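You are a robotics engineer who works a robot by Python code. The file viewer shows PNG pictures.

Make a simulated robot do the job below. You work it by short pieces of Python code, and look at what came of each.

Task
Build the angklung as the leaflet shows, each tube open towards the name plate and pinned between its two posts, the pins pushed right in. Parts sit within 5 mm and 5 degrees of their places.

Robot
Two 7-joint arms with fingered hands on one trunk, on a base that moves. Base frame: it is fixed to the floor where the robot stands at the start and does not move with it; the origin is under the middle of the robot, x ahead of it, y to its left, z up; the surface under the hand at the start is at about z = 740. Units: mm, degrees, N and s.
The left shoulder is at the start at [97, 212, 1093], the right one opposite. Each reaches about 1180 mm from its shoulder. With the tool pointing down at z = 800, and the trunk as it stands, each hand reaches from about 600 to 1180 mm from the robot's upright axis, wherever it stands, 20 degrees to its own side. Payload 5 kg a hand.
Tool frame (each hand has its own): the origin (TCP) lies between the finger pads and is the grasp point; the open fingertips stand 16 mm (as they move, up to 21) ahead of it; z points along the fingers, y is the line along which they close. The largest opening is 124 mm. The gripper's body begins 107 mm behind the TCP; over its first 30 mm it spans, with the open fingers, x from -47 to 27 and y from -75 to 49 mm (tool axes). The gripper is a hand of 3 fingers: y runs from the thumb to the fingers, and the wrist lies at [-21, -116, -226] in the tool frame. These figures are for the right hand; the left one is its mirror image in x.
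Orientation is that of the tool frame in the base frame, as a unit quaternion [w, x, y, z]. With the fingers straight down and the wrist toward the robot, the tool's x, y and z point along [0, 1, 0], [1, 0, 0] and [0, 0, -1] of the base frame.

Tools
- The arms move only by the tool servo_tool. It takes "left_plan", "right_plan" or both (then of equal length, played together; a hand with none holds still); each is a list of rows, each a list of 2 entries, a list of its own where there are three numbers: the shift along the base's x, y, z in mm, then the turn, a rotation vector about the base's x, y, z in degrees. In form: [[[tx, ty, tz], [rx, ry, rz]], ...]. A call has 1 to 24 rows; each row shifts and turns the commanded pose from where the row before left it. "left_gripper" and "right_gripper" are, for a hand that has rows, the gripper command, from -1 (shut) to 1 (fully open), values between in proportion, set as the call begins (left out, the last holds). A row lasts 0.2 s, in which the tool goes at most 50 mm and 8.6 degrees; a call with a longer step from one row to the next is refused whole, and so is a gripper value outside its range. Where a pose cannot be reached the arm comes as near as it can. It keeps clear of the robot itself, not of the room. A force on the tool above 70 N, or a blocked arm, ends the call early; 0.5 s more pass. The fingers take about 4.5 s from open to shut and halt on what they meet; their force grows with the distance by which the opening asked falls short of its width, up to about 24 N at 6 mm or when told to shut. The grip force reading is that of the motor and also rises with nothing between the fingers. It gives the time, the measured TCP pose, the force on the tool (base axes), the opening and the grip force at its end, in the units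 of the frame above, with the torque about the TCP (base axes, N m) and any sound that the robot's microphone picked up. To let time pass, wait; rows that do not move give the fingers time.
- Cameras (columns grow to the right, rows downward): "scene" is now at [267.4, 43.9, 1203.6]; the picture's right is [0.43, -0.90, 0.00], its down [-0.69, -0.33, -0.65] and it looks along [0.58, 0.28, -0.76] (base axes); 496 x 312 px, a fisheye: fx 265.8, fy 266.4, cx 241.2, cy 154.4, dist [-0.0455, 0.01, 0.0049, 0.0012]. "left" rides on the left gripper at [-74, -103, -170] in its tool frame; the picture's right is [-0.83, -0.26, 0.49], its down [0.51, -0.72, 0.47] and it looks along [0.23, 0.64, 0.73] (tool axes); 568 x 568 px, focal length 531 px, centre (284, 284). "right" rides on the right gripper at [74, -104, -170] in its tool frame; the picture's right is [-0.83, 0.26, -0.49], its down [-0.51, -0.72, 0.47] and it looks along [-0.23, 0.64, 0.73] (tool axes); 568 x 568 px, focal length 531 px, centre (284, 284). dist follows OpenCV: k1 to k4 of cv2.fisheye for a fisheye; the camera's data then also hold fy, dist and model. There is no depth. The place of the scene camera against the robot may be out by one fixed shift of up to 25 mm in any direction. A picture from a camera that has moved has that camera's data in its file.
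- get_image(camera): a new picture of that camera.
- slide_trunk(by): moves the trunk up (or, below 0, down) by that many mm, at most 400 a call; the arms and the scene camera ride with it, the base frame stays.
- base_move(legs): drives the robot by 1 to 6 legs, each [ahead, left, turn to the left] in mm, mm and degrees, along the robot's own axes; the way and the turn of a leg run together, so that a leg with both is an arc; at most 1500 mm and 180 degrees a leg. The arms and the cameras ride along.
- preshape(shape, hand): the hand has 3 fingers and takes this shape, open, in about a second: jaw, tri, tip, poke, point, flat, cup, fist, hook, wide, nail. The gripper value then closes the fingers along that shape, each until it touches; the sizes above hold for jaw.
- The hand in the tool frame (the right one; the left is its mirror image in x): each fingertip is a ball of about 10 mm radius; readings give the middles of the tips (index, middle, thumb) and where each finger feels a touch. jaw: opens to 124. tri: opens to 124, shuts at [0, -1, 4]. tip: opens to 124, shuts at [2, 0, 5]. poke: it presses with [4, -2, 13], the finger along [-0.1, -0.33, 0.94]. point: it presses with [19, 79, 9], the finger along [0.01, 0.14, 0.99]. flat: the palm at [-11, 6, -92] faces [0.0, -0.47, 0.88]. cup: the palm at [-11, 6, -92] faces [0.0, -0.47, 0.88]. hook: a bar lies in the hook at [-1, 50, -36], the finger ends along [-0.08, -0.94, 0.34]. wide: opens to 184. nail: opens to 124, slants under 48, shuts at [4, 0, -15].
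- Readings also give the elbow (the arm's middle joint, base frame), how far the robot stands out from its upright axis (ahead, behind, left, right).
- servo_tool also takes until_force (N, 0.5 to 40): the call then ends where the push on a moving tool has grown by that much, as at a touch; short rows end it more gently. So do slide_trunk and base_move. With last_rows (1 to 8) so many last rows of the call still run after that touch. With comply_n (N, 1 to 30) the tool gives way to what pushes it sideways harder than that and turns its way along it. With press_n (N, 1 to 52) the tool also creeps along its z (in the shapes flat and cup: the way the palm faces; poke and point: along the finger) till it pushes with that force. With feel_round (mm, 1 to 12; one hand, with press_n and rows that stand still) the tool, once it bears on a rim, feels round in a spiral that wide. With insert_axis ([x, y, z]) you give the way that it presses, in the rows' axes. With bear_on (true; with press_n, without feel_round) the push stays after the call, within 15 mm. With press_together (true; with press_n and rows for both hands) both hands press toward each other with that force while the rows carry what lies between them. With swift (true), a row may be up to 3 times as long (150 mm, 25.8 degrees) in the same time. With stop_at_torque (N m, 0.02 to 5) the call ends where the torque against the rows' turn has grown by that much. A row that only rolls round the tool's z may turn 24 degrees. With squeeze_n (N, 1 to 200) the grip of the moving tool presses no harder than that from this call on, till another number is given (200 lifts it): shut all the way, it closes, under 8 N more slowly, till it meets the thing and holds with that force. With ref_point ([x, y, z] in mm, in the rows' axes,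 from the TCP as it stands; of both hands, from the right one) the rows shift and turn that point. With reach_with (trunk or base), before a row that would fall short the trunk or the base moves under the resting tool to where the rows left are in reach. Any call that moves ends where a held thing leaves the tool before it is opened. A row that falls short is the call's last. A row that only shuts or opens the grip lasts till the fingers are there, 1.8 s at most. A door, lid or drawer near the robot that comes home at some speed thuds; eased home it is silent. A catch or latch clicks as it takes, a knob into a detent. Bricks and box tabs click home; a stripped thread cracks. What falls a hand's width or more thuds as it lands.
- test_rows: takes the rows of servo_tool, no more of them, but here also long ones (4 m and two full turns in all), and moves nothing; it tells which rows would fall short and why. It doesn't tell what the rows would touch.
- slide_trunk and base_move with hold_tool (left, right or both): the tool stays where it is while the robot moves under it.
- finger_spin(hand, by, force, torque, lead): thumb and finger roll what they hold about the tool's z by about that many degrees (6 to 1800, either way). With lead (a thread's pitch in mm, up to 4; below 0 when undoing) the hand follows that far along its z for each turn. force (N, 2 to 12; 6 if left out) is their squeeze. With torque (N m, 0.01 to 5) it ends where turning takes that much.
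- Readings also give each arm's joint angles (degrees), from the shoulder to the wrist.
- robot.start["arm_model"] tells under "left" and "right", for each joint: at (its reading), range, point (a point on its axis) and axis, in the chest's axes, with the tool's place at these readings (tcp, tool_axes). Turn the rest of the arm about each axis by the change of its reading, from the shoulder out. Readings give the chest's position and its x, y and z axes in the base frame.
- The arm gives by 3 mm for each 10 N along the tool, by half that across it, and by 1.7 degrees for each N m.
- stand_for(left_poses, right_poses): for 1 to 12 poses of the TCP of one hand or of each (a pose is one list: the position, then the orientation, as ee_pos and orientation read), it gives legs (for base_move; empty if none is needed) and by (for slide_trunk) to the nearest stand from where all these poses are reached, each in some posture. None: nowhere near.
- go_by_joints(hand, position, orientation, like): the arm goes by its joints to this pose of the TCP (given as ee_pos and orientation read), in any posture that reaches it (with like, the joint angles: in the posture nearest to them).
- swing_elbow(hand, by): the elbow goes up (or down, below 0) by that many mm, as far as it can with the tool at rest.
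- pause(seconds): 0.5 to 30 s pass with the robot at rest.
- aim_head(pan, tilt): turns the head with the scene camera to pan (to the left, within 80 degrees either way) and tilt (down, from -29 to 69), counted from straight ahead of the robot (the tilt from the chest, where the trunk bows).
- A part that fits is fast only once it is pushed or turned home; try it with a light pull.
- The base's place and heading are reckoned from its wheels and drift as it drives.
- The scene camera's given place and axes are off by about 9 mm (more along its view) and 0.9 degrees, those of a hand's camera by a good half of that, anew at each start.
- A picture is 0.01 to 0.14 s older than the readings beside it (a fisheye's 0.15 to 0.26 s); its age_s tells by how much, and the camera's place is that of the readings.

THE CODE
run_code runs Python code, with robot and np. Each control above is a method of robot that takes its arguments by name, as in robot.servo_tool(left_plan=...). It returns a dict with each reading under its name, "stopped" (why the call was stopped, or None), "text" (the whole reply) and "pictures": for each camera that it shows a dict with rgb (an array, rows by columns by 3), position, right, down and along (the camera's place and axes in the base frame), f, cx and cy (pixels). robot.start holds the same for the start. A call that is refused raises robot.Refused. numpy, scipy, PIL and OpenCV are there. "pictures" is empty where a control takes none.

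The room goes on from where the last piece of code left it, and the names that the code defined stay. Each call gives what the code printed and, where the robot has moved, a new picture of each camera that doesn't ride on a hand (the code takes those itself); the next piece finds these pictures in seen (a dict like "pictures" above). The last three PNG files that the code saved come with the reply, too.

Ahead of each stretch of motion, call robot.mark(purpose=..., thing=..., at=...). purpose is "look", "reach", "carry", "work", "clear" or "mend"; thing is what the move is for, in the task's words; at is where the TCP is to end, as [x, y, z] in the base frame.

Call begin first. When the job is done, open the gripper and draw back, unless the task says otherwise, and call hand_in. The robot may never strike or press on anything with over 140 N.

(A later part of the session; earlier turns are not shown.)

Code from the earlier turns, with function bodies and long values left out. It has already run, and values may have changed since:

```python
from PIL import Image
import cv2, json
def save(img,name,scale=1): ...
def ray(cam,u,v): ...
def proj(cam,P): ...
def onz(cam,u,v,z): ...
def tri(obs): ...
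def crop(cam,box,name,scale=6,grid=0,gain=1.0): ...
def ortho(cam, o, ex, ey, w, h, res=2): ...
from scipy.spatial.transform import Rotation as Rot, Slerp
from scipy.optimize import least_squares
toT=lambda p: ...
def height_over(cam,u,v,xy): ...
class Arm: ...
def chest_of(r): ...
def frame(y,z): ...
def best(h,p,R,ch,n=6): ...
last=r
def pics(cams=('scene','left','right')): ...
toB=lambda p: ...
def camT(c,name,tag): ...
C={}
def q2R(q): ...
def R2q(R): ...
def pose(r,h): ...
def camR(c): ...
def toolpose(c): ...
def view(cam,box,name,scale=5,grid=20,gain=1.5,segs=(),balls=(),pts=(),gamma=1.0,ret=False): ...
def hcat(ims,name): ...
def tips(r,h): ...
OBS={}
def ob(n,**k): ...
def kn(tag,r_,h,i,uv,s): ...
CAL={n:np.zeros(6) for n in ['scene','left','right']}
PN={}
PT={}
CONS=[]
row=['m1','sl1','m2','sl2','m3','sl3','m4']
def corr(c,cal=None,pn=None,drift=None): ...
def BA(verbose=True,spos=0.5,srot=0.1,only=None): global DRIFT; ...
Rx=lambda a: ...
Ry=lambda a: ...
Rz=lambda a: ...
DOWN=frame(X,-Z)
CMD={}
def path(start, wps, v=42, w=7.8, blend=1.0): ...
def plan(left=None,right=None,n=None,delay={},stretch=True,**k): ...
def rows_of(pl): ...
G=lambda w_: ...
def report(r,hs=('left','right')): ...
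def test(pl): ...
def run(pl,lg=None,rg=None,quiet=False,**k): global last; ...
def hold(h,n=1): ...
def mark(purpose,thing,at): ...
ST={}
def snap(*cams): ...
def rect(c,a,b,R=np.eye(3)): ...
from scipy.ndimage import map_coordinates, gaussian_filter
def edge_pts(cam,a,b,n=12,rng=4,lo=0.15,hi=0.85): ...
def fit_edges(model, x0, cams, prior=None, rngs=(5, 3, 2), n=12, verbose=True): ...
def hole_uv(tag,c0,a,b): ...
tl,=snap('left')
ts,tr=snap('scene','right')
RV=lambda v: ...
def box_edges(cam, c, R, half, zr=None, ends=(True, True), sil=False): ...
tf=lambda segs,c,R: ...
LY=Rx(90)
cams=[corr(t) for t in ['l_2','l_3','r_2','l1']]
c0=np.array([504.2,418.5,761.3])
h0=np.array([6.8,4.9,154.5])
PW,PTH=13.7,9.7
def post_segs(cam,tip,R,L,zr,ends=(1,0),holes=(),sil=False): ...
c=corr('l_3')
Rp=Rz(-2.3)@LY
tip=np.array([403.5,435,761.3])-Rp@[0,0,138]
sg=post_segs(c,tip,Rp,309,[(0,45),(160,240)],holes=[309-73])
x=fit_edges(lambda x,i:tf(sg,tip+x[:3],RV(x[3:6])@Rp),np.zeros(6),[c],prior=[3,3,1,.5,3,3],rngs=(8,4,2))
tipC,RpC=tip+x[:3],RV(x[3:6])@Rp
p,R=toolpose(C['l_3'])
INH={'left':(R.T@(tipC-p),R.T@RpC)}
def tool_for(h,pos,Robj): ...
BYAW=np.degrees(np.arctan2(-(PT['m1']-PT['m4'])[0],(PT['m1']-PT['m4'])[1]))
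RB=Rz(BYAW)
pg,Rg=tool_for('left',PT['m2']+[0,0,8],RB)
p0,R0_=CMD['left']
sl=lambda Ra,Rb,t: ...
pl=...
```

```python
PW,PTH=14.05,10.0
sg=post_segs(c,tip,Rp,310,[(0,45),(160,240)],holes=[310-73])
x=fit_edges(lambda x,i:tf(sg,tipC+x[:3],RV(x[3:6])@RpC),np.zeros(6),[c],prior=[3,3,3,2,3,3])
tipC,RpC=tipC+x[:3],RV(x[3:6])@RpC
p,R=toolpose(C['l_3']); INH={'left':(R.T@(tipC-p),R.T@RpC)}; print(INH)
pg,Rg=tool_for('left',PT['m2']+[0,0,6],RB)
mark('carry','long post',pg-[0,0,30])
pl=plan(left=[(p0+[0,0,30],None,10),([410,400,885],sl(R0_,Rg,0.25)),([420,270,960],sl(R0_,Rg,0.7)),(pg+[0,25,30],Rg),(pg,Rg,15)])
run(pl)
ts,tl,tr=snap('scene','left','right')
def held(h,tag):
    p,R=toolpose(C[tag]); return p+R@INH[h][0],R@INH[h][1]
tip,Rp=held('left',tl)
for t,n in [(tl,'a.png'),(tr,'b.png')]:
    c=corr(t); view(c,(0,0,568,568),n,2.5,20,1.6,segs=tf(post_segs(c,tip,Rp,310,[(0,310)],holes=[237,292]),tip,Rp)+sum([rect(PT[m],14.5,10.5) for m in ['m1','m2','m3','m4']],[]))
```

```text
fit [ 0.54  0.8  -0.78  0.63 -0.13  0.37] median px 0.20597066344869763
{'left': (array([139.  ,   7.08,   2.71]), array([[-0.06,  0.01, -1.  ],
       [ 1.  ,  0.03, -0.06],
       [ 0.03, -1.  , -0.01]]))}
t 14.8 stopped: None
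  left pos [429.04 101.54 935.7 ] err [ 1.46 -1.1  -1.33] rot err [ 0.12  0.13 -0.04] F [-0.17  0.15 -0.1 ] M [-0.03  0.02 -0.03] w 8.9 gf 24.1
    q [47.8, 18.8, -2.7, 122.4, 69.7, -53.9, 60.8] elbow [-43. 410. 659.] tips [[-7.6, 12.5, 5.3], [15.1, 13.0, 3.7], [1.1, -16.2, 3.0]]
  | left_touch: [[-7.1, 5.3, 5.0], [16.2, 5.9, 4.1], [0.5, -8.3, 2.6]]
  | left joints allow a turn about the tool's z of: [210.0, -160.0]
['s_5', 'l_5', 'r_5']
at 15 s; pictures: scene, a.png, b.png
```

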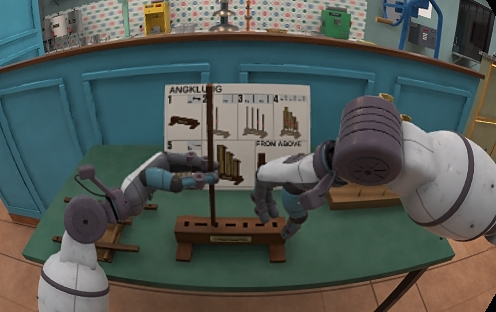

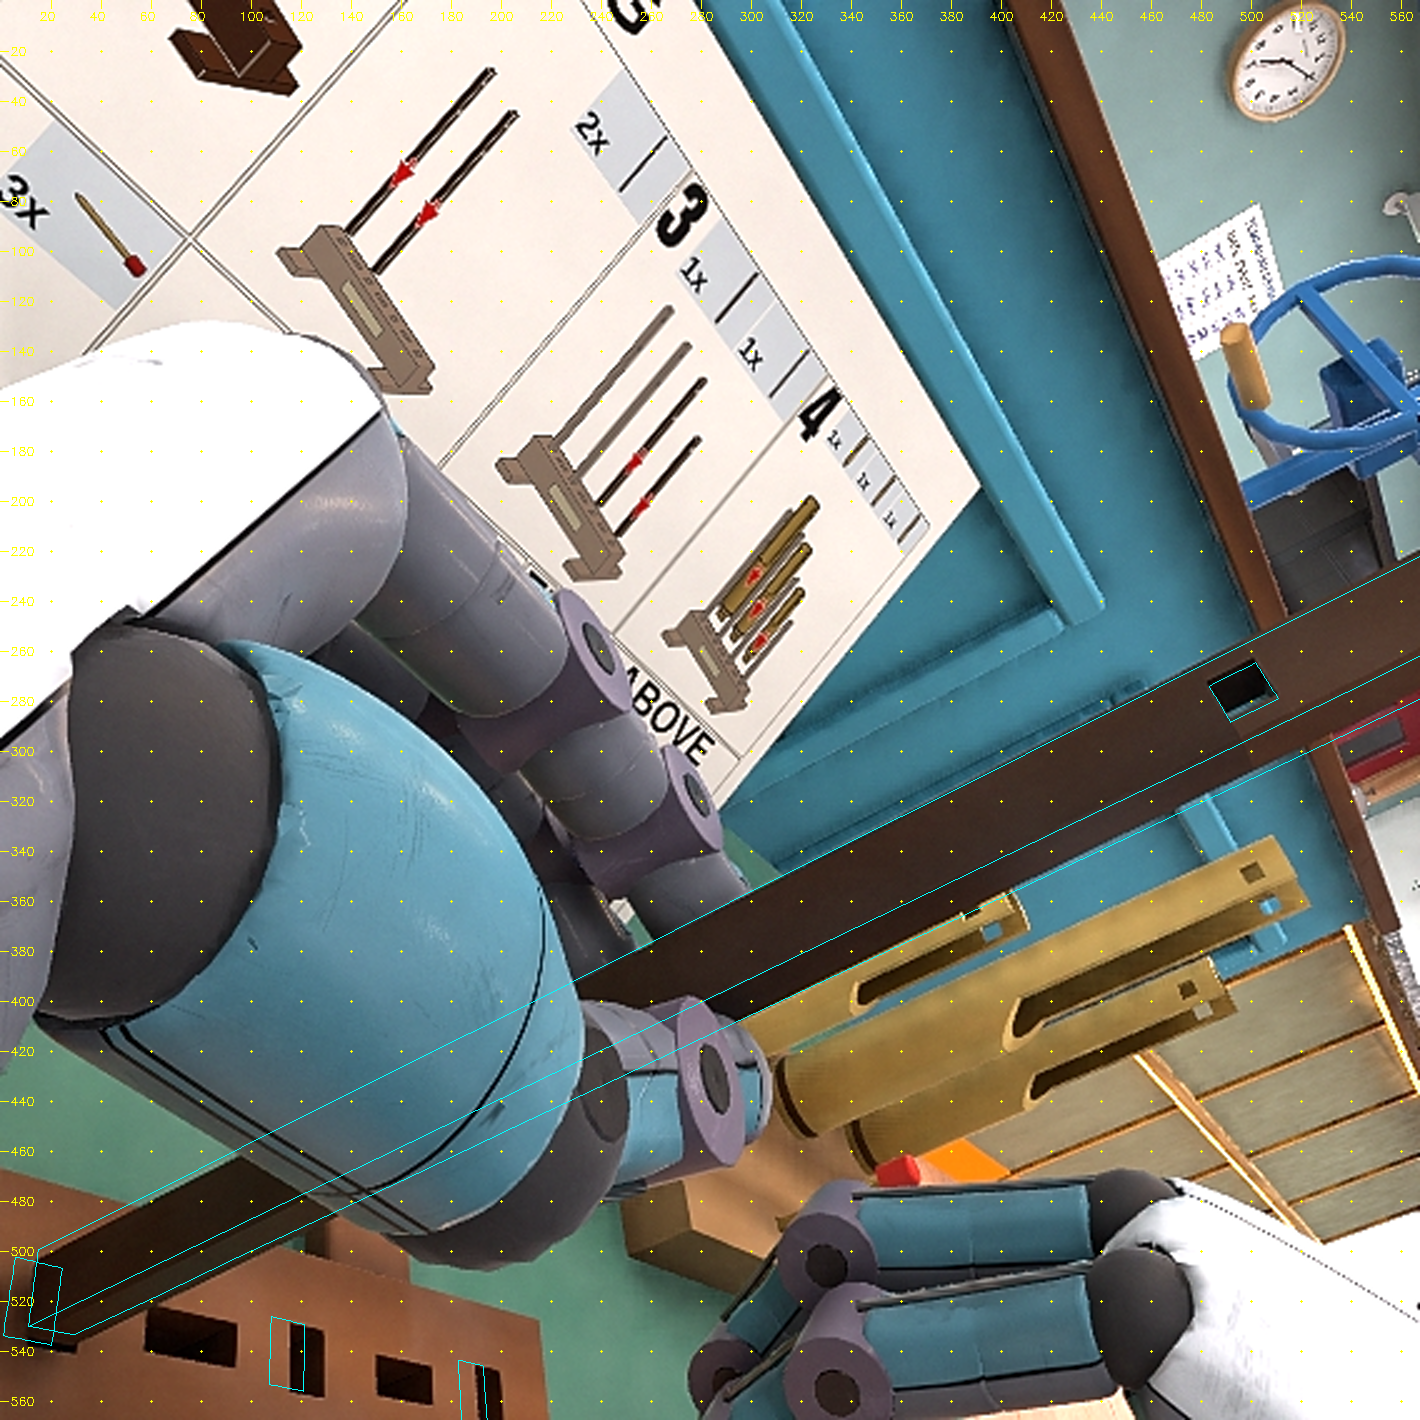

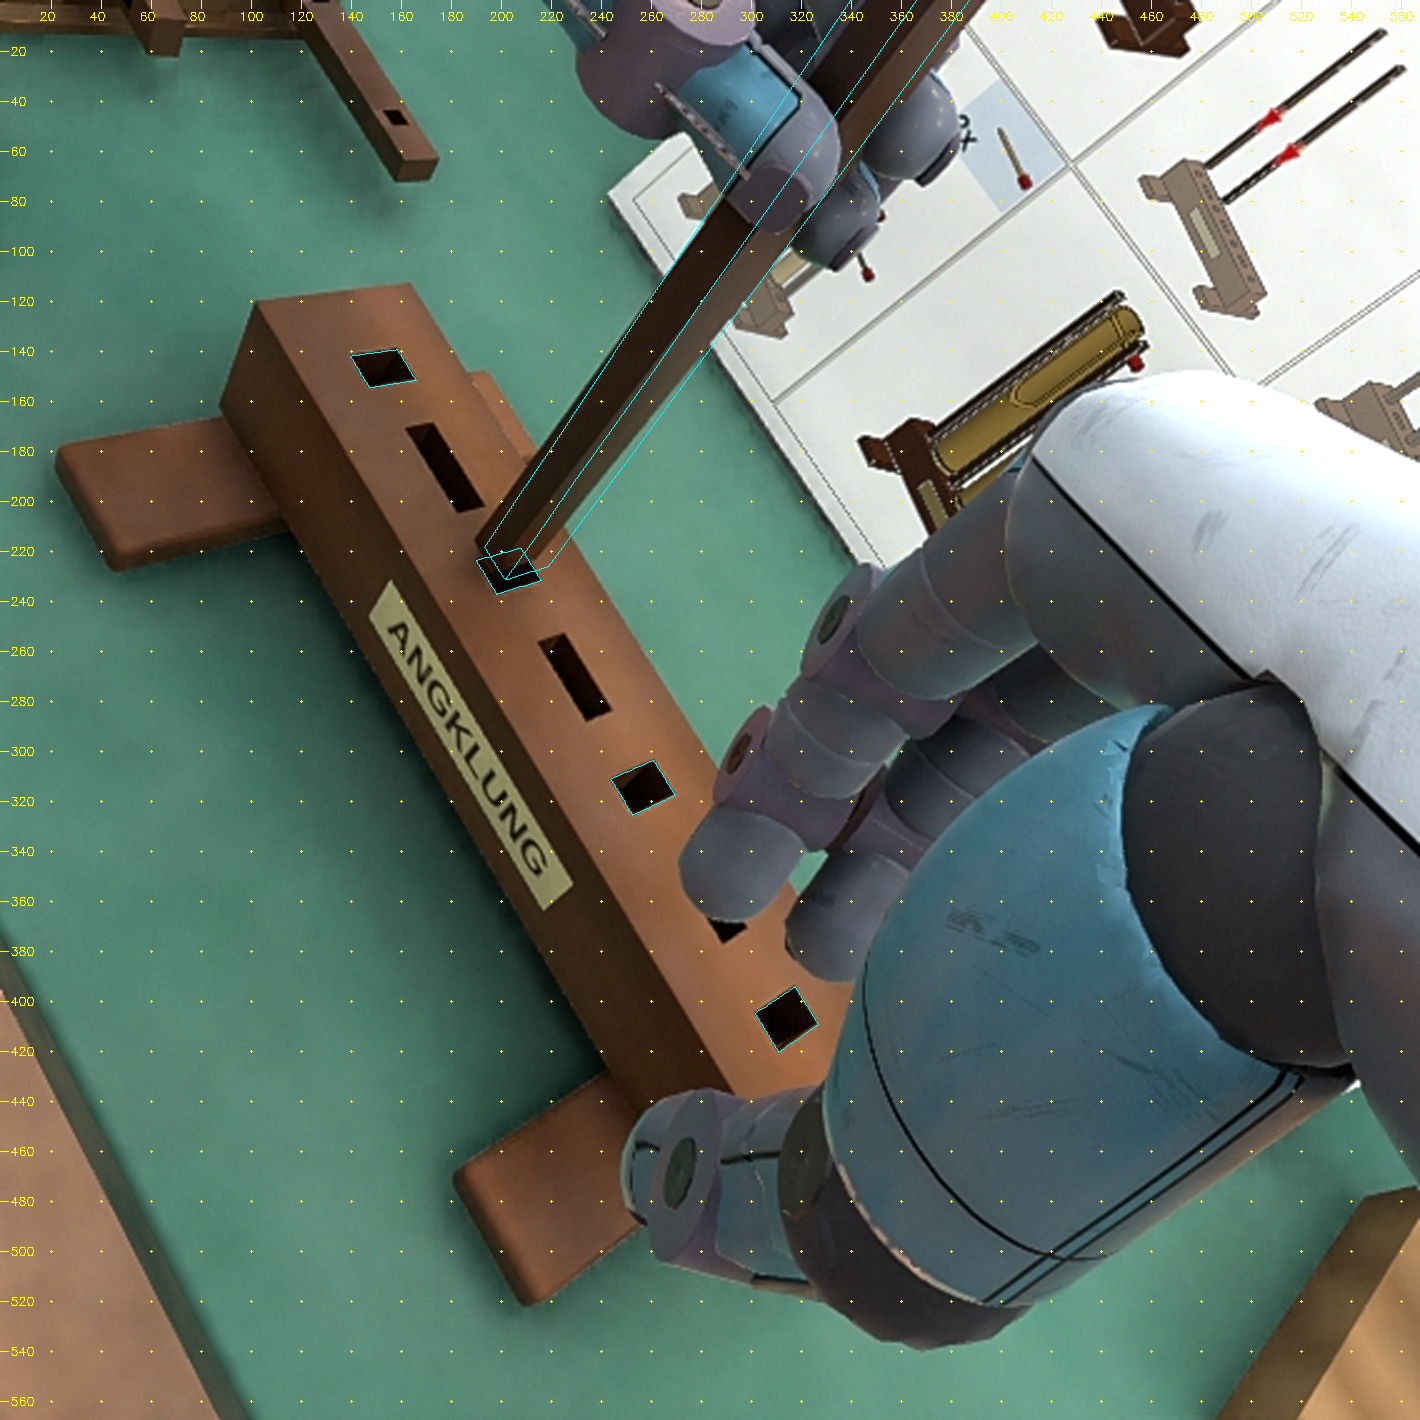

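```python
import time
lo=PT['leafBL'].copy(); lex=PT['leafBR']-PT['leafBL']; lex/=np.linalg.norm(lex); ley=(PT['leafTR']-PT['leafBR']); ley-=lex*(ley@lex); ley/=np.linalg.norm(ley)
def leafimg(t,res=2): return ortho(corr(t),lo+ley*300,lex,-ley,425,300,res)
ims=[leafimg(t,1.7) for t in ['r1','r_2','l_5','s0']]
Image.fromarray(np.vstack([np.hstack(ims[:2]),np.hstack(ims[2:])])).save('a.png')
view(corr('l_5'),(0,440,240,568),'b.png',6,10,2.5)
view(corr('l_5'),(300,320,540,480),'c.png',6,10,1.5)
```

```text
at 15 s; pictures: a.png, b.png, c.png
```

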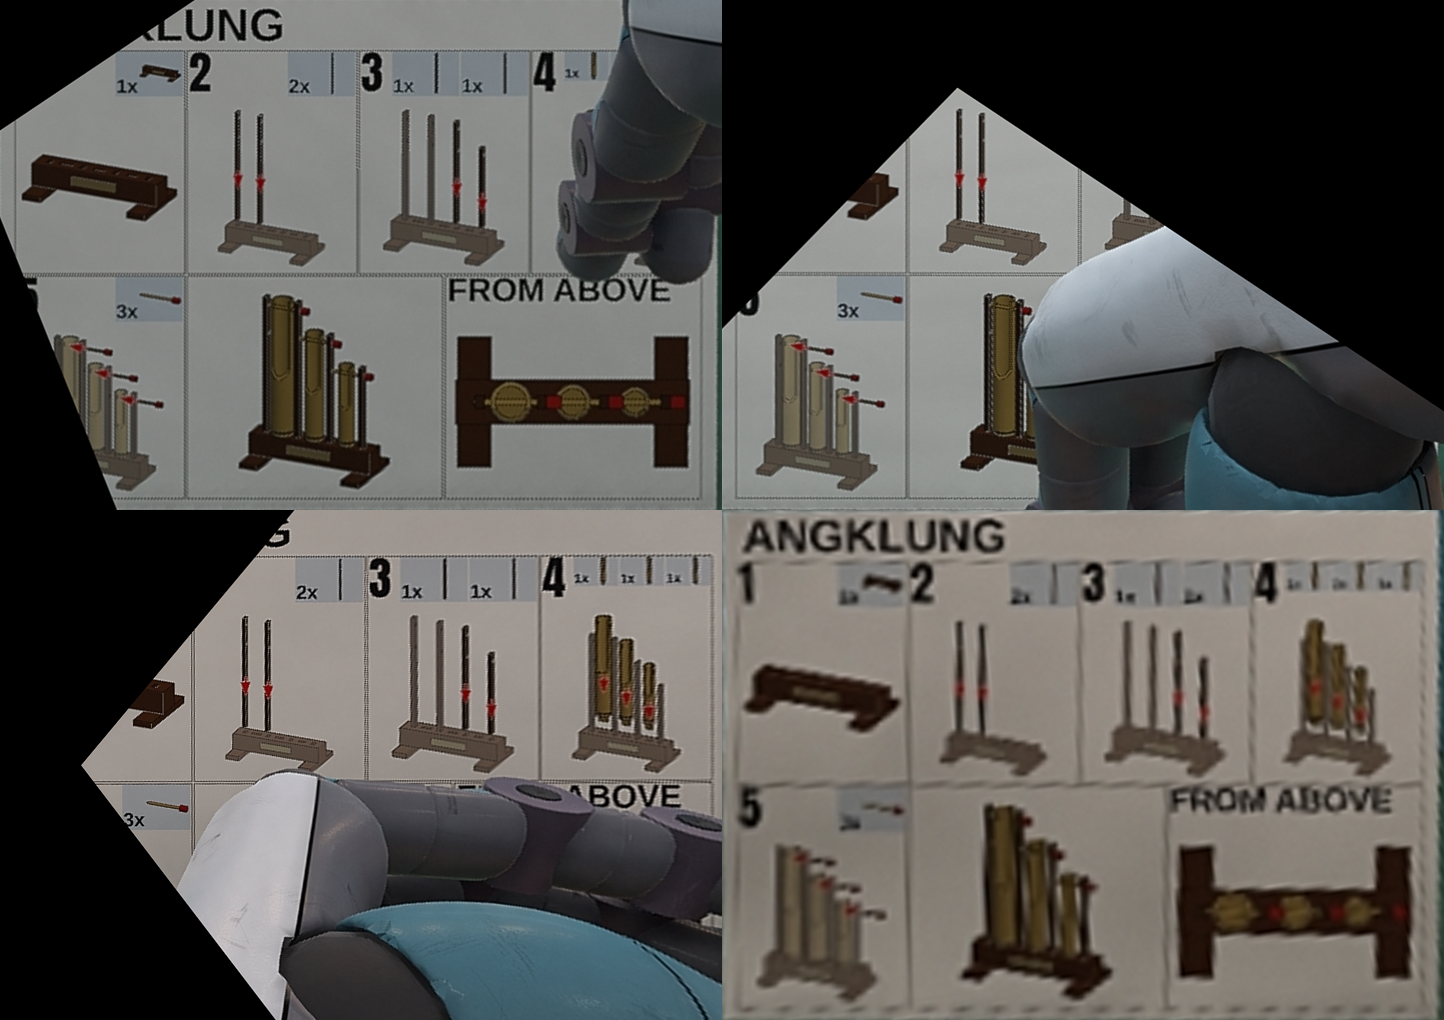

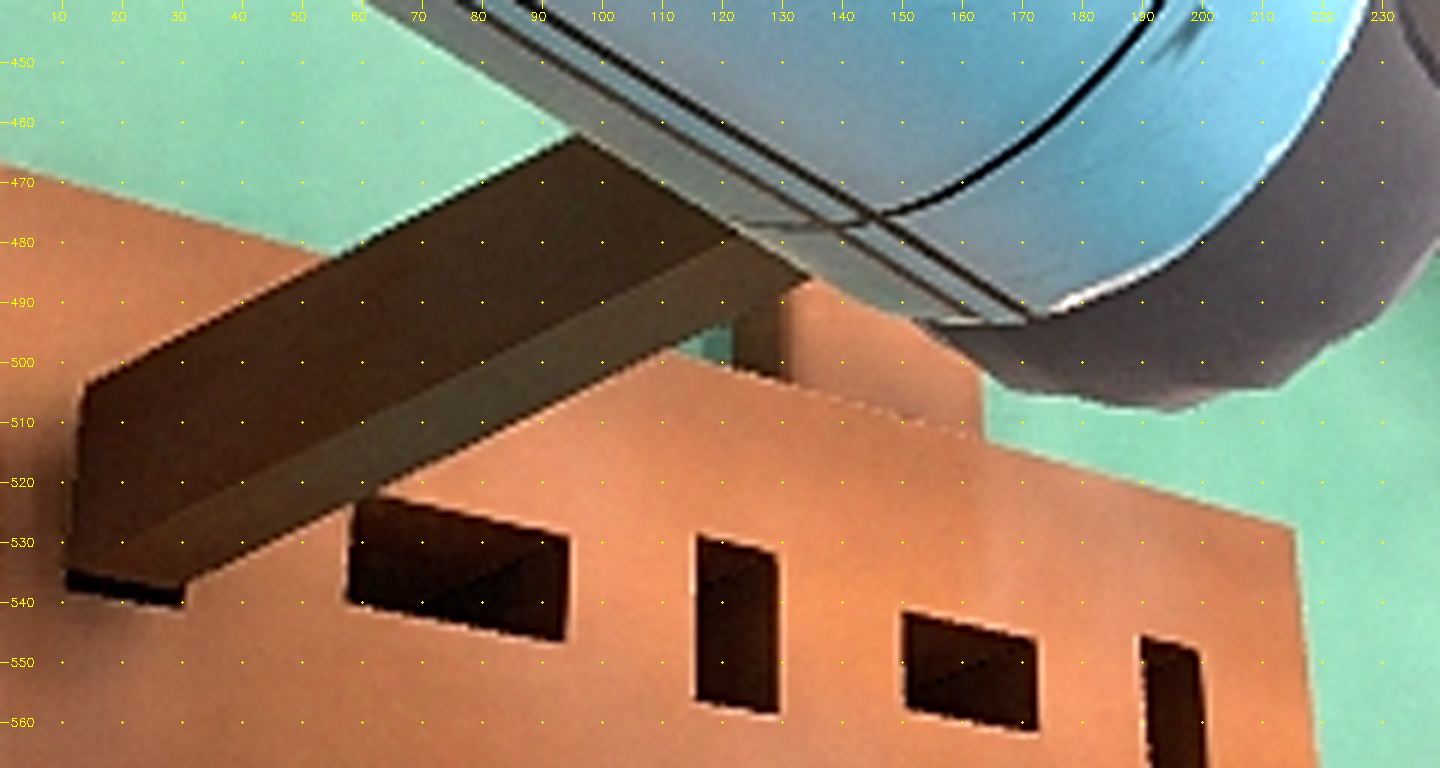

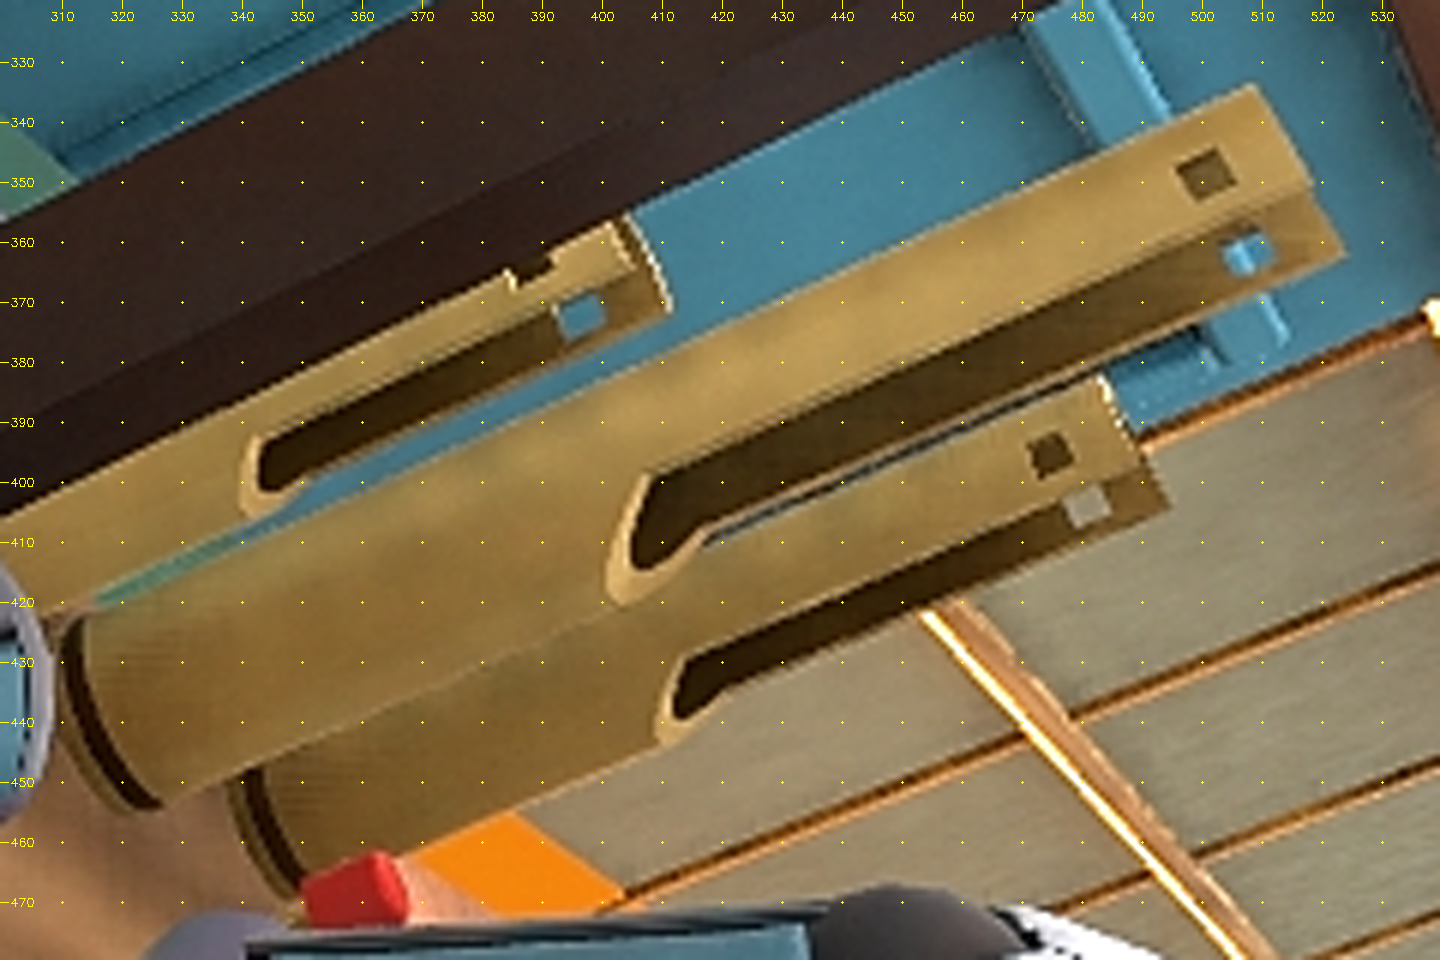

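```python
LF={}
for i,(a,b) in enumerate([(150,80),(200,75),(315,80),(372,78),(450,85),(545,75),(250,120),(250,182),(155,200),(238,240),(305,250),(420,120),(470,195),(408,230),(482,248),(150,303),(95,355),(135,400),(125,465),(285,305),(355,372),(260,452),(365,470),(470,292),(545,292),(645,295),(475,455),(670,455),(670,350),(265,28),(45,180)]):
    P_=lo+ley*(300-b/1.7)+lex*a/1.7; n='L%d'%i; LF[n]='r1'; PT[n]=P_; ob(n,r1=tuple(proj(corr('r1'),P_)))
def leaf_axes():
    A=np.array([PT[n] for n in LF if len(OBS[n])>1] or [PT[n] for n in LF]); nr=np.linalg.svd(A-A.mean(0))[2][2]
    ex=lex-nr*(lex@nr); ex/=np.linalg.norm(ex); ey=np.cross(nr,ex); ey*=np.sign(ey@ley); return ex,ey
def match_leaf(c,search=9,thr=0.88,hs=16):
    ex,ey=leaf_axes(); out={}; res=3; cr=corr('r1')
    for n in LF:
        P_=PT[n]
        if (P_-c['position'])@c['along']<50: continue
        u=proj(c,P_)
        if not(10<u[0]<c['rgb'].shape[1]-10 and 10<u[1]<c['rgb'].shape[0]-10): continue
        o,d=ray(cr,*OBS[n]['r1']); Pr=o+d*((P_-o)@d)
        g=lambda im,s:gaussian_filter(im.astype(np.float32).mean(2),s)
        T=g(ortho(cr,Pr-hs*ex-hs*ey,ex,ey,2*hs,2*hs,res),4 if c['name']=='scene' else 1.5); I=g(ortho(c,P_-(hs+search)*(ex+ey),ex,ey,2*(hs+search),2*(hs+search),res),1.5)
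        M=cv2.matchTemplate(I,T,cv2.TM_CCOEFF_NORMED); j,i=np.unravel_index(M.argmax(),M.shape)
        if M[j,i]<thr or not(0<i<M.shape[1]-1 and 0<j<M.shape[0]-1): continue
        sub=lambda a,b,c_:0.5*(a-c_)/(a-2*b+c_)
        di=(i+sub(*M[j,i-1:i+2]))/res-search; dj=(j+sub(*M[j-1:j+2,i]))/res-search
        out[n]=tuple(proj(c,P_+di*ex+dj*ey))
    return out
for t in ['r_2','l_5','s0','s1','l0','l1']:
    m=match_leaf(corr(t),thr=0.93); print(t,len(m))
    for n,u in m.items(): OBS[n][t]=u
ob('m3',l_5=(122.6,543.8)); ob('sl2',l_5=(76.8,534.5)); ob('sl3',l_5=(161.6,551.6)); ob('leafTR',l_5=(391.5,195.5))
ob('bigHL',l_5=(500.6,348.7)); ob('bigHR',l_5=(507.7,361.8)); ob('medHL',l_5=(474.7,395.4)); ob('medHR',l_5=(481,404),s0=(478,133)); ob('smHR',l_5=(396.3,372.2)); ob('blkFLb',l_5=(250.5,501))
t0=time.time(); BA(spos=1.0,srot=0.2); print(time.time()-t0)
for n in PT:
    if n[0]!='L': print(n,PT[n])
```

```text
r_2 9
l_5 12
s0 28
s1 18
l0 3
l1 1
l0 rms 0.03 worst L29 0.1 [-0.08  0.04  0.06  0.01  0.01  0.  ]
l1 rms 0.14 worst Ah2 0.2 [ 0.16  0.21 -0.17  0.04 -0.03 -0.06]
   kn [-0.89 -1.53]
   kn [ 0.12 -0.03]
l_2 rms 0.15 worst Ah2 0.3 [-0.25 -0.18  0.62 -0.03 -0.04  0.14]
   kn [1.44 1.73]
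   kn [1.06 0.18]
l_5 rms 0.2 worst leafTR 1.2 [ 0.74  0.57 -0.96  0.15  0.03  0.1 ]
r0 rms 0.09 worst smHL 0.2 [-0.1  -0.1  -0.74  0.01  0.09  0.04]
r1 rms 0.12 worst leafBR 0.5 [-0.43  0.08  0.1  -0.06  0.04  0.01]
   kn [-0.51 -0.94]
   kn [-0.84  0.11]
r_2 rms 0.1 worst Ch1 0.3 [-0.22  0.15  0.62  0.04  0.01 -0.04]
   kn [ 1.34 -0.18]
   kn [0.05 0.23]
s0 rms 0.09 worst Ah2 0.4 [ 0.18  0.13  0.1  -0.08 -0.14 -0.01]
   kn [0.37 0.23]
   kn [-0.34  0.52]
   kn [-0.31 -0.19]
s1 rms 0.13 worst leafBR 0.4 [-0.11 -0.06 -0.11  0.04  0.17  0.06]
   kn [0.05 0.15]
   kn [-0.34  0.27]
   kn [-0.79 -0.77]
   kn [-0.71  0.01]
   kn [-1.2   0.64]
{'scene': array([-3.83, -7.43,  3.51, -0.5 ,  0.19, -0.68, -0.31,  0.08,  0.28,  0.1 ]), 'left': array([ 2.9 , -0.23, -5.42,  0.01,  0.13, -0.24, -0.14,  0.03, -0.01,  0.  ]), 'right': array([-1.92, -3.55, -8.66,  0.06, -0.19, -0.36, -0.44, -0.07,  0.02,  0.  ])} [-0.27  0.24  0.08] 32.84613094301108
2.5919277667999268
m1 [423.83 166.83 794.62]
m2 [424.31 101.03 794.62]
m3 [424.77  35.21 794.62]
m4 [425.26 -30.59 794.62]
sl1 [424.08 133.92 794.62]
sl2 [424.55  68.11 794.62]
sl3 [425.02   2.32 794.62]
Ah1 [502.74 281.46 768.47]
Ah2 [502.49 336.43 768.52]
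Bh1 [452.51 335.91 768.46]
Ch1 [403.05 280.3  768.46]
Ch2 [402.45 335.64 768.45]
Dh2 [356.87 459.16 768.47]
Aend [502.06 572.33 768.48]
Bend [452.33 517.8  768.46]
leafBR [ 605.78 -155.12  745.  ]
leafBL [599.16 264.31 745.94]
leafTR [ 754.64 -152.88 1004.6 ]
leafTL [ 740.99  261.53 1007.85]
bigHL [ 610.62 -307.73 1026.59]
bigHR [ 610.71 -344.95 1026.63]
medHL [ 611.38 -395.56  971.94]
smHL [ 610.3  -230.41  917.05]
smHR [ 610.65 -255.82  916.84]
smTop [ 611.88 -244.19  932.42]
blkBL [ 644.92 -199.45  771.26]
blkFL [ 517.61 -200.97  769.53]
blkFR [ 521.29 -481.18  768.19]
blkFLb [ 517.93 -201.73  739.74]
pinA [ 538.4  -286.45  832.31]
pinB [ 538.89 -371.32  831.73]
pinC [ 540.08 -456.28  831.51]
pinAb [ 533.9  -281.93  775.48]
pinBb [ 537.9  -369.6   771.64]
pinCb [ 537.11 -451.34  773.97]
medHR [ 610.83 -427.46  971.74]
at 15 s; pictures: none, as the robot has not moved
```

```python
CONS.append(lambda P:[(np.linalg.norm(P['m1']-P['m4'])-198)/0.3])
BA(False,spos=1.0,srot=0.2)
for n in row+['Ah1','Aend','bigHL']: print(n,PT[n])
print(CAL)
BYAW=np.degrees(np.arctan2(-(PT['m1']-PT['m4'])[0],(PT['m1']-PT['m4'])[1])); RB=Rz(BYAW); print(BYAW)
HS=dict(m1=(14.5,10.5),m2=(14.5,10.5),m3=(14.5,10.5),m4=(14.5,10.5),sl1=(9,27.7),sl2=(9,24),sl3=(9,20.3))
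def moved(c,x):
    d=dict(c); d['position']=c['position']+x[:3]; d['right'],d['down'],d['along']=(RV(x[3:6])@camR(c)).T; return d
def locate(tag,holes=(),extra=(),leaf=True,verbose=True):
    PN.pop(tag,None); c0=corr(tag); x=np.zeros(6)
    for it in range(3):
        c=moved(c0,x); ps=[];us=[]
        if leaf:
            for n,u in match_leaf(c,thr=0.93).items(): ps.append(PT[n]);us.append(u)
        nl=len(ps)
        for m in holes:
            y=fit_edges(lambda y,i:rect(PT[m]+[y[0],y[1],0],*HS[m],RB),[0,0],[c],prior=[3,3],n=6,rngs=(5,3,2) if it==0 else (2,),verbose=False)
            for k in range(2): ps.append(PT[m]);us.append(proj(c,PT[m]+[y[0],y[1],0]))
        for P_,u in extra: ps.append(P_);us.append(u)
        if not ps: break
        ps=np.array(ps);us=np.array(us)
        s=least_squares(lambda x:np.r_[((proj(moved(c0,x),ps)-us)/0.3).ravel(),x/[1.2,1.2,1.2,.25,.25,.25]],x,loss='soft_l1'); x=s.x
    PN[tag]=x
    if verbose and len(ps): print(tag,'leaf',nl,'pn',x,'max px',np.abs(s.fun[:-6]).max()*0.3)
    return corr(tag)
cl=locate('l_5',['sl2','m3','sl3']); cr=locate('r_5',['m1','sl1','sl2','m3','m4'])
def held(h,tag):
    p,R=toolpose(moved(C[tag],PN.get(tag,np.zeros(6)))); return p+R@INH[h][0],R@INH[h][1]
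def fit_post(tip,Rp,L,specs,prior=[3,3,3,2,2,3],rngs=(6,3,2)):
    sg=[post_segs(c,tip,Rp,L,zr,ends=e,holes=hs) for c,zr,e,hs in specs]
    x=fit_edges(lambda x,i:tf(sg[i],tip+x[:3],RV(x[3:6])@Rp),np.zeros(6),[s[0] for s in specs],prior=prior,rngs=rngs)
    tip,Rp=tip+x[:3],RV(x[3:6])@Rp
    return tip,Rp,[tf(s,tip,Rp) for s in sg]
rv=lambda R:Rot.from_matrix(R).as_rotvec(degrees=True)
tip,Rp=held('left','l_5')
tip,Rp,sg=fit_post(tip,Rp,310,[(cl,[(0,45),(160,245)],(1,0),[237]),(cr,[(0,55),(55,110)],(1,0),[])])
print('tip-m2',tip-PT['m2'],'tilt',rv(Rp@RB.T))
def around(c,P_,w_):
    u=proj(c,P_); return (u[0]-w_,u[1]-w_,u[0]+w_,u[1]+w_)
hcat([view(c,around(c,tip+[0,0,15],50),'',8,0,2.2,segs=s+rect(PT['m2'],14.5,10.5,RB),ret=True) for c,s in zip([cl,cr],sg)],'a.png')
```

```text
m1 [424.15 166.99 794.02]
sl1 [424.39 133.99 794.02]
m2 [424.61 101.03 794.02]
sl2 [424.84  68.02 794.02]
m3 [425.06  35.05 794.02]
sl3 [425.31   2.07 794.02]
m4 [425.53 -30.92 794.02]
Ah1 [503.02 281.57 768.05]
Aend [502.36 572.76 768.05]
bigHL [ 611.13 -308.48 1026.36]
{'scene': array([-3.87, -7.43,  3.09, -0.49,  0.21, -0.67, -0.3 ,  0.12,  0.17,  0.1 ]), 'left': array([ 2.77, -0.23, -5.29,  0.01,  0.14, -0.23, -0.15,  0.03, -0.  ,  0.  ]), 'right': array([-1.86, -3.54, -8.66,  0.06, -0.2 , -0.35, -0.45, -0.07,  0.02,  0.  ])}
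0.39958290533520696
l_5 leaf 12 pn [ 0.78  0.53 -0.86  0.2   0.05  0.12] max px 0.13217155370625733
r_5 leaf 6 pn [-0.38  0.35  0.96 -0.05  0.04 -0.07] max px 0.1068252042110487
fit [-3.1   1.8   0.74  1.15  1.44  0.06] median px 0.24920246689737346
tip-m2 [-0.85  3.72  3.42] tilt [1.5  1.67 0.36]
at 15 s; pictures: a.png
```

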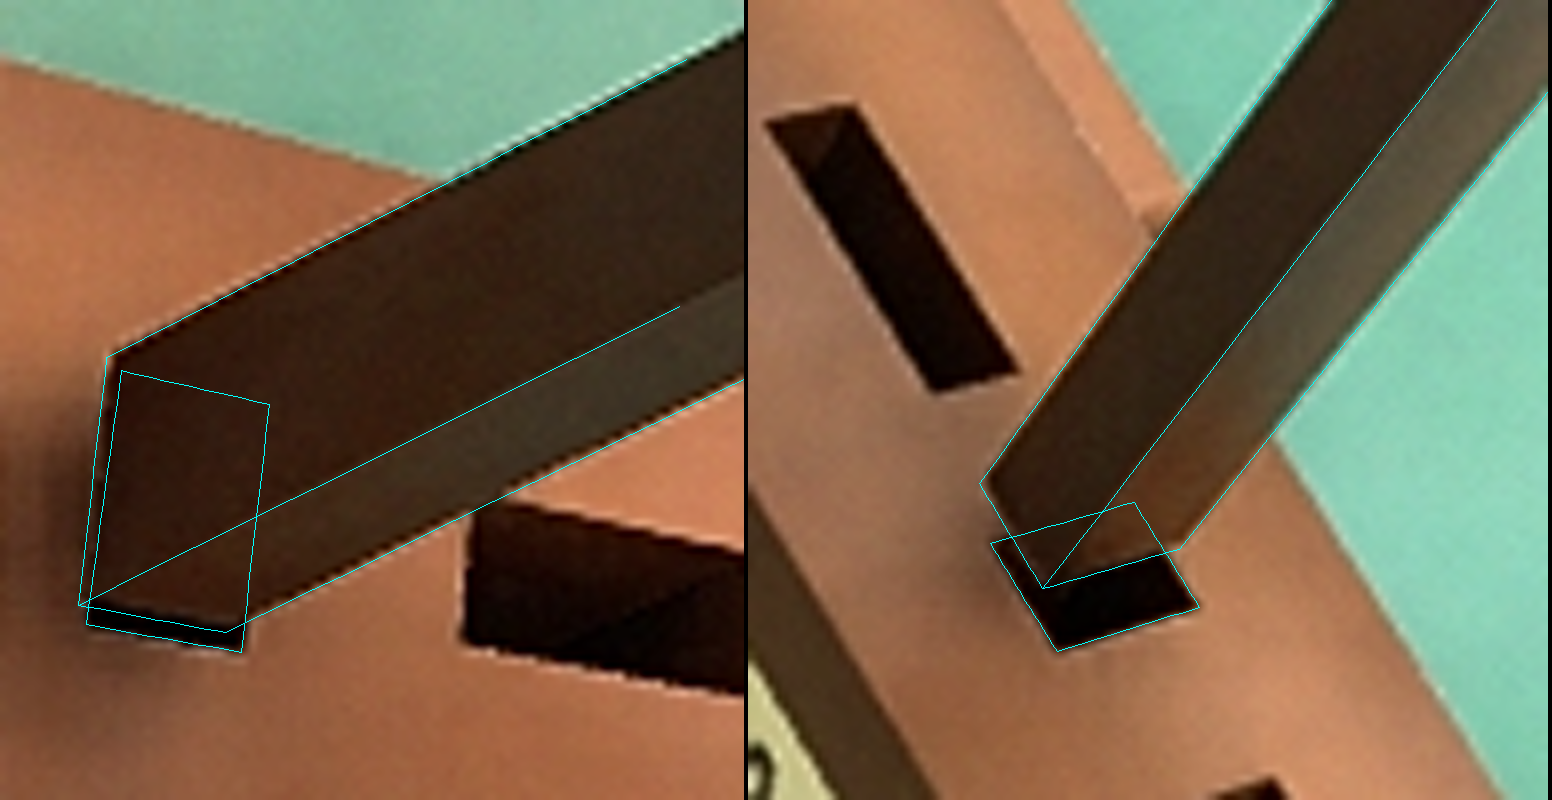

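```python
def fix(h,tip,Rp,goal,Rgoal):
    dR=Rgoal@Rp.T; p,R=CMD[h]; return (np.array(goal,float)+dR@(p-tip),dR@R)
run(plan(left=[fix('left',tip,Rp,PT['m2']+[0,0,2],RB)],v=4))
tl,tr=snap('left','right')
cl=locate(tl,['sl2','m3','sl3']); cr=locate(tr,['m1','sl1','sl2','m3','m4'])
tip,Rp,sg=fit_post(PT['m2']+[0,0,2],RB,310,[(cl,[(0,45),(160,245)],(1,0),[237]),(cr,[(0,55),(55,110)],(1,0),[])])
print('tip-m2',tip-PT['m2'],'tilt',rv(Rp@RB.T))
hcat([view(c,around(c,tip+[0,0,15],50),'',8,0,2.2,segs=s+rect(PT['m2'],14.5,10.5,RB),ret=True) for c,s in zip([cl,cr],sg)],'a.png')
```

```text
t 15.9 stopped: None
  left pos [427.1  102.39 934.7 ] err [ 2.73 -0.17 -0.97] rot err [-0.16 -0.01  0.06] F [ 0.26  0.55 -1.1 ] M [-0.01  0.02  0.01] w 8.5 gf 24.4
    q [46.7, 18.1, -2.3, 121.9, 72.4, -51.9, 57.2] elbow [-47. 400. 654.] tips [[-7.6, 12.5, 5.3], [15.7, 13.2, 4.5], [-0.5, -16.1, 3.0]]
  | left_touch: [[-8.0, 5.3, 6.0], [16.4, 5.9, 4.3], [-0.2, -9.0, 2.4]]
  | left joints allow a turn about the tool's z of: [210.0, -170.0]
['l_6', 'r_6']
l_6 leaf 11 pn [-0.1   0.91  1.48  0.17  0.07  0.21] max px 0.17812610610485538
r_6 leaf 6 pn [-0.41  0.32  0.9  -0.05  0.03 -0.07] max px 0.10789165773721265
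fit [-1.68  2.21 -0.06  0.68  0.73  1.04] median px 0.21726794326377863
tip-m2 [-1.68  2.21  1.94] tilt [0.68 0.73 1.04]
at 16 s; pictures: scene, a.png
```

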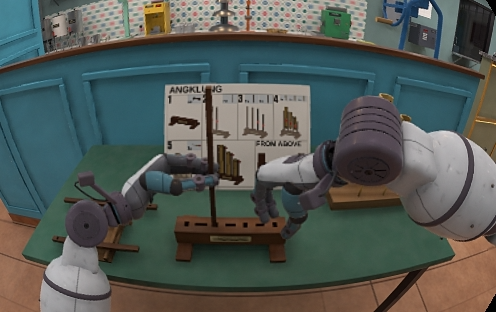

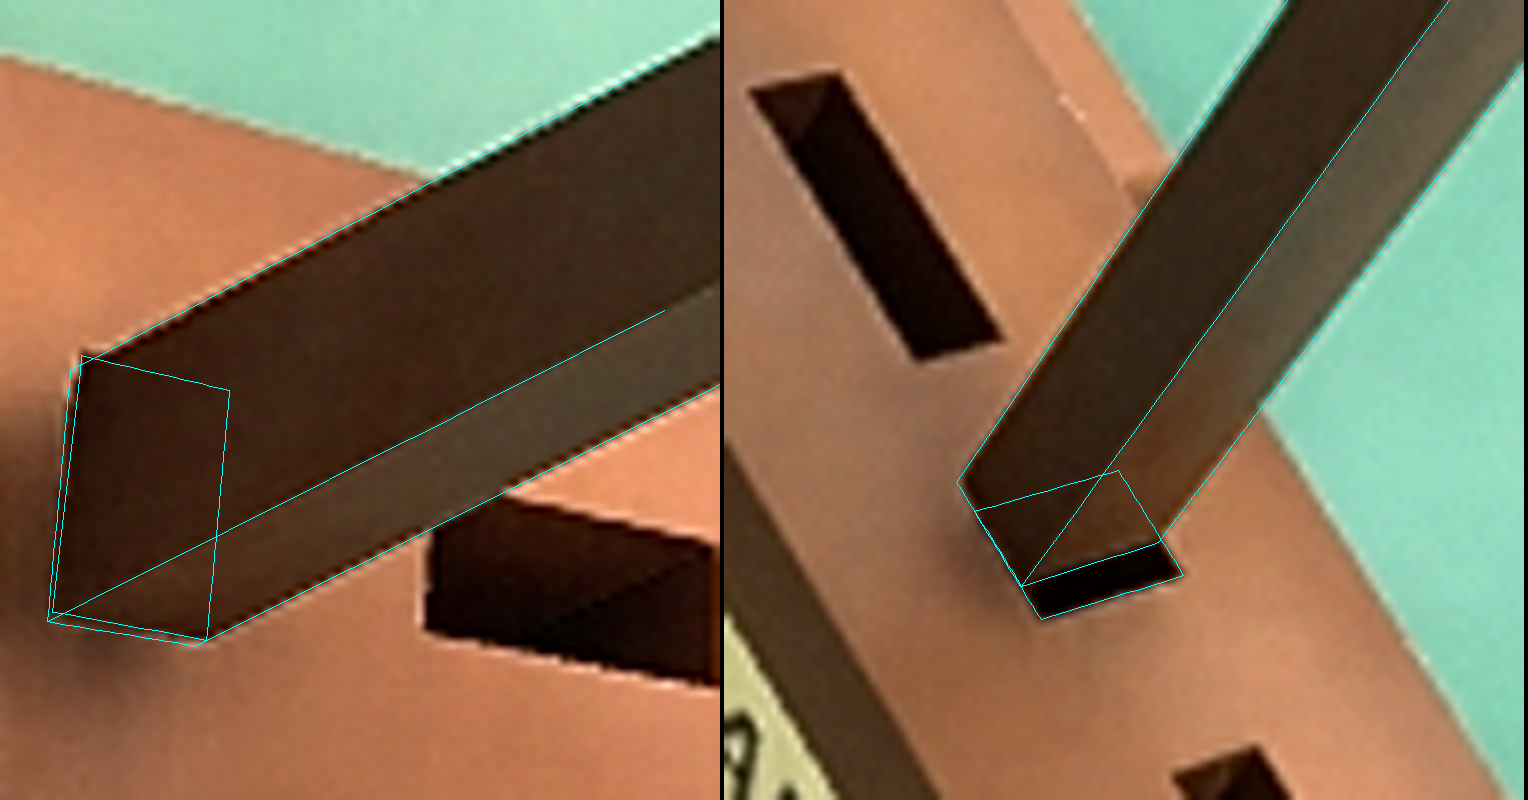

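```python
def inhand(tag,tip,Rp):
    p,R=toolpose(moved(C[tag],PN.get(tag,np.zeros(6)))); return R.T@(tip-p),R.T@Rp
for tl_,tr_ in [('l_5','r_5'),('l_6','r_6')]:
    a,b,_=fit_post(PT['m2']+[-1,3,2.5],RV([1,1,0])@RB,310,[(corr(tl_),[(0,45),(160,245)],(1,0),[237]),(corr(tr_),[(0,55),(55,110)],(1,0),[])])
    t_,R_=inhand(tl_,a,b); p,R=toolpose(moved(C[tl_],PN[tl_])); cm=ST[tl_][1]['left']
    print(t_,rv(R_@INH['left'][1].T),'grip pt',t_+R_@[0,0,139],'tool-cmd',p-cm[0],rv(R@cm[1].T))
hcat([view(corr(t),(0,480,60,560),'',8,10,2.2,ret=True) for t in ['l_3','l_5','l_6']],'a.png')
hcat([view(corr(t),(220,310,320,480),'',5,10,2.2,ret=True) for t in ['l_3','l_5','l_6']],'b.png')
print(last['text'])
```

```text
fit [0.14 0.72 0.93 0.5  0.67 0.36] median px 0.24982586293971565
[138.48   4.02   0.77] [-0.12  1.21 -1.39] grip pt [-0.42 -0.9   2.25] tool-cmd [ 1.01  0.78 -1.13] [0.34 0.23 0.32]
fit [-0.68 -0.78 -0.56 -0.3  -0.28  1.05] median px 0.21190455341319248
[138.5    1.61  -1.31] [-1.22  2.03 -2.3 ] grip pt [-0.43 -1.07  2.29] tool-cmd [ 1.33  1.35 -1.22] [0.18 0.02 0.32]
clock: 15.9
left_ee_pos: [384.2, 212.8, 934.7]
left_orientation: [0.569, 0.406, 0.571, -0.432]
left_wrist_force: [0.1, 0.6, -1.1]
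left_moment: [-0.02, 0.02, 0.01]
left_grip_width: 8.5
left_gripper_force: 24.4
left_shape: jaw
left_fingertips: [[-7.6, 12.5, 5.3], [15.7, 13.2, 4.5], [-0.5, -16.1, 3.0]]
left_touch: [[-8.0, 5.3, 6.0], [16.4, 5.9, 4.3], [-0.2, -9.0, 2.4]]
left_joint angles: [46.7, 18.1, -2.3, 121.9, 72.4, -51.9, 57.2]
left_elbow: [-151.7, 373.0, 654.1]
right_ee_pos: [351.8, 77.0, 872.9]
right_orientation: [-0.001, 0.34, 0.941, -0.002]
right_wrist_force: [0.1, 0.1, 0.9]
right_moment: [0.02, -0.03, -0.01]
right_grip_width: 31.8
right_gripper_force: 0.1
right_shape: jaw
right_fingertips: [[7.6, 25.4, 4.4], [-14.8, 25.5, 4.5], [-0.4, -27.4, 3.9]]
right_joint angles: [101.8, 48.5, -61.6, 130.1, 60.2, -79.3, 40.2]
right_elbow: [275.0, -449.1, 972.3]
left joints allow a turn about the tool's z of: [210.0, -170.0]
trunk travel left (down, up): [-282.0, 281.0]
robot x, y, heading: [-270.6, -25.1, 15.3]
stands out: [759.0, 296.0, 436.0, 638.0]
chest position: [-193.0, -5.8, 1105.7]
chest axes: [[0.7829, 0.2124, -0.5848], [-0.2619, 0.9651, 0.0], [0.5644, 0.1532, 0.8112]]
head pan, tilt: [0.1, 33.1]
at 16 s; pictures: a.png, b.png
```

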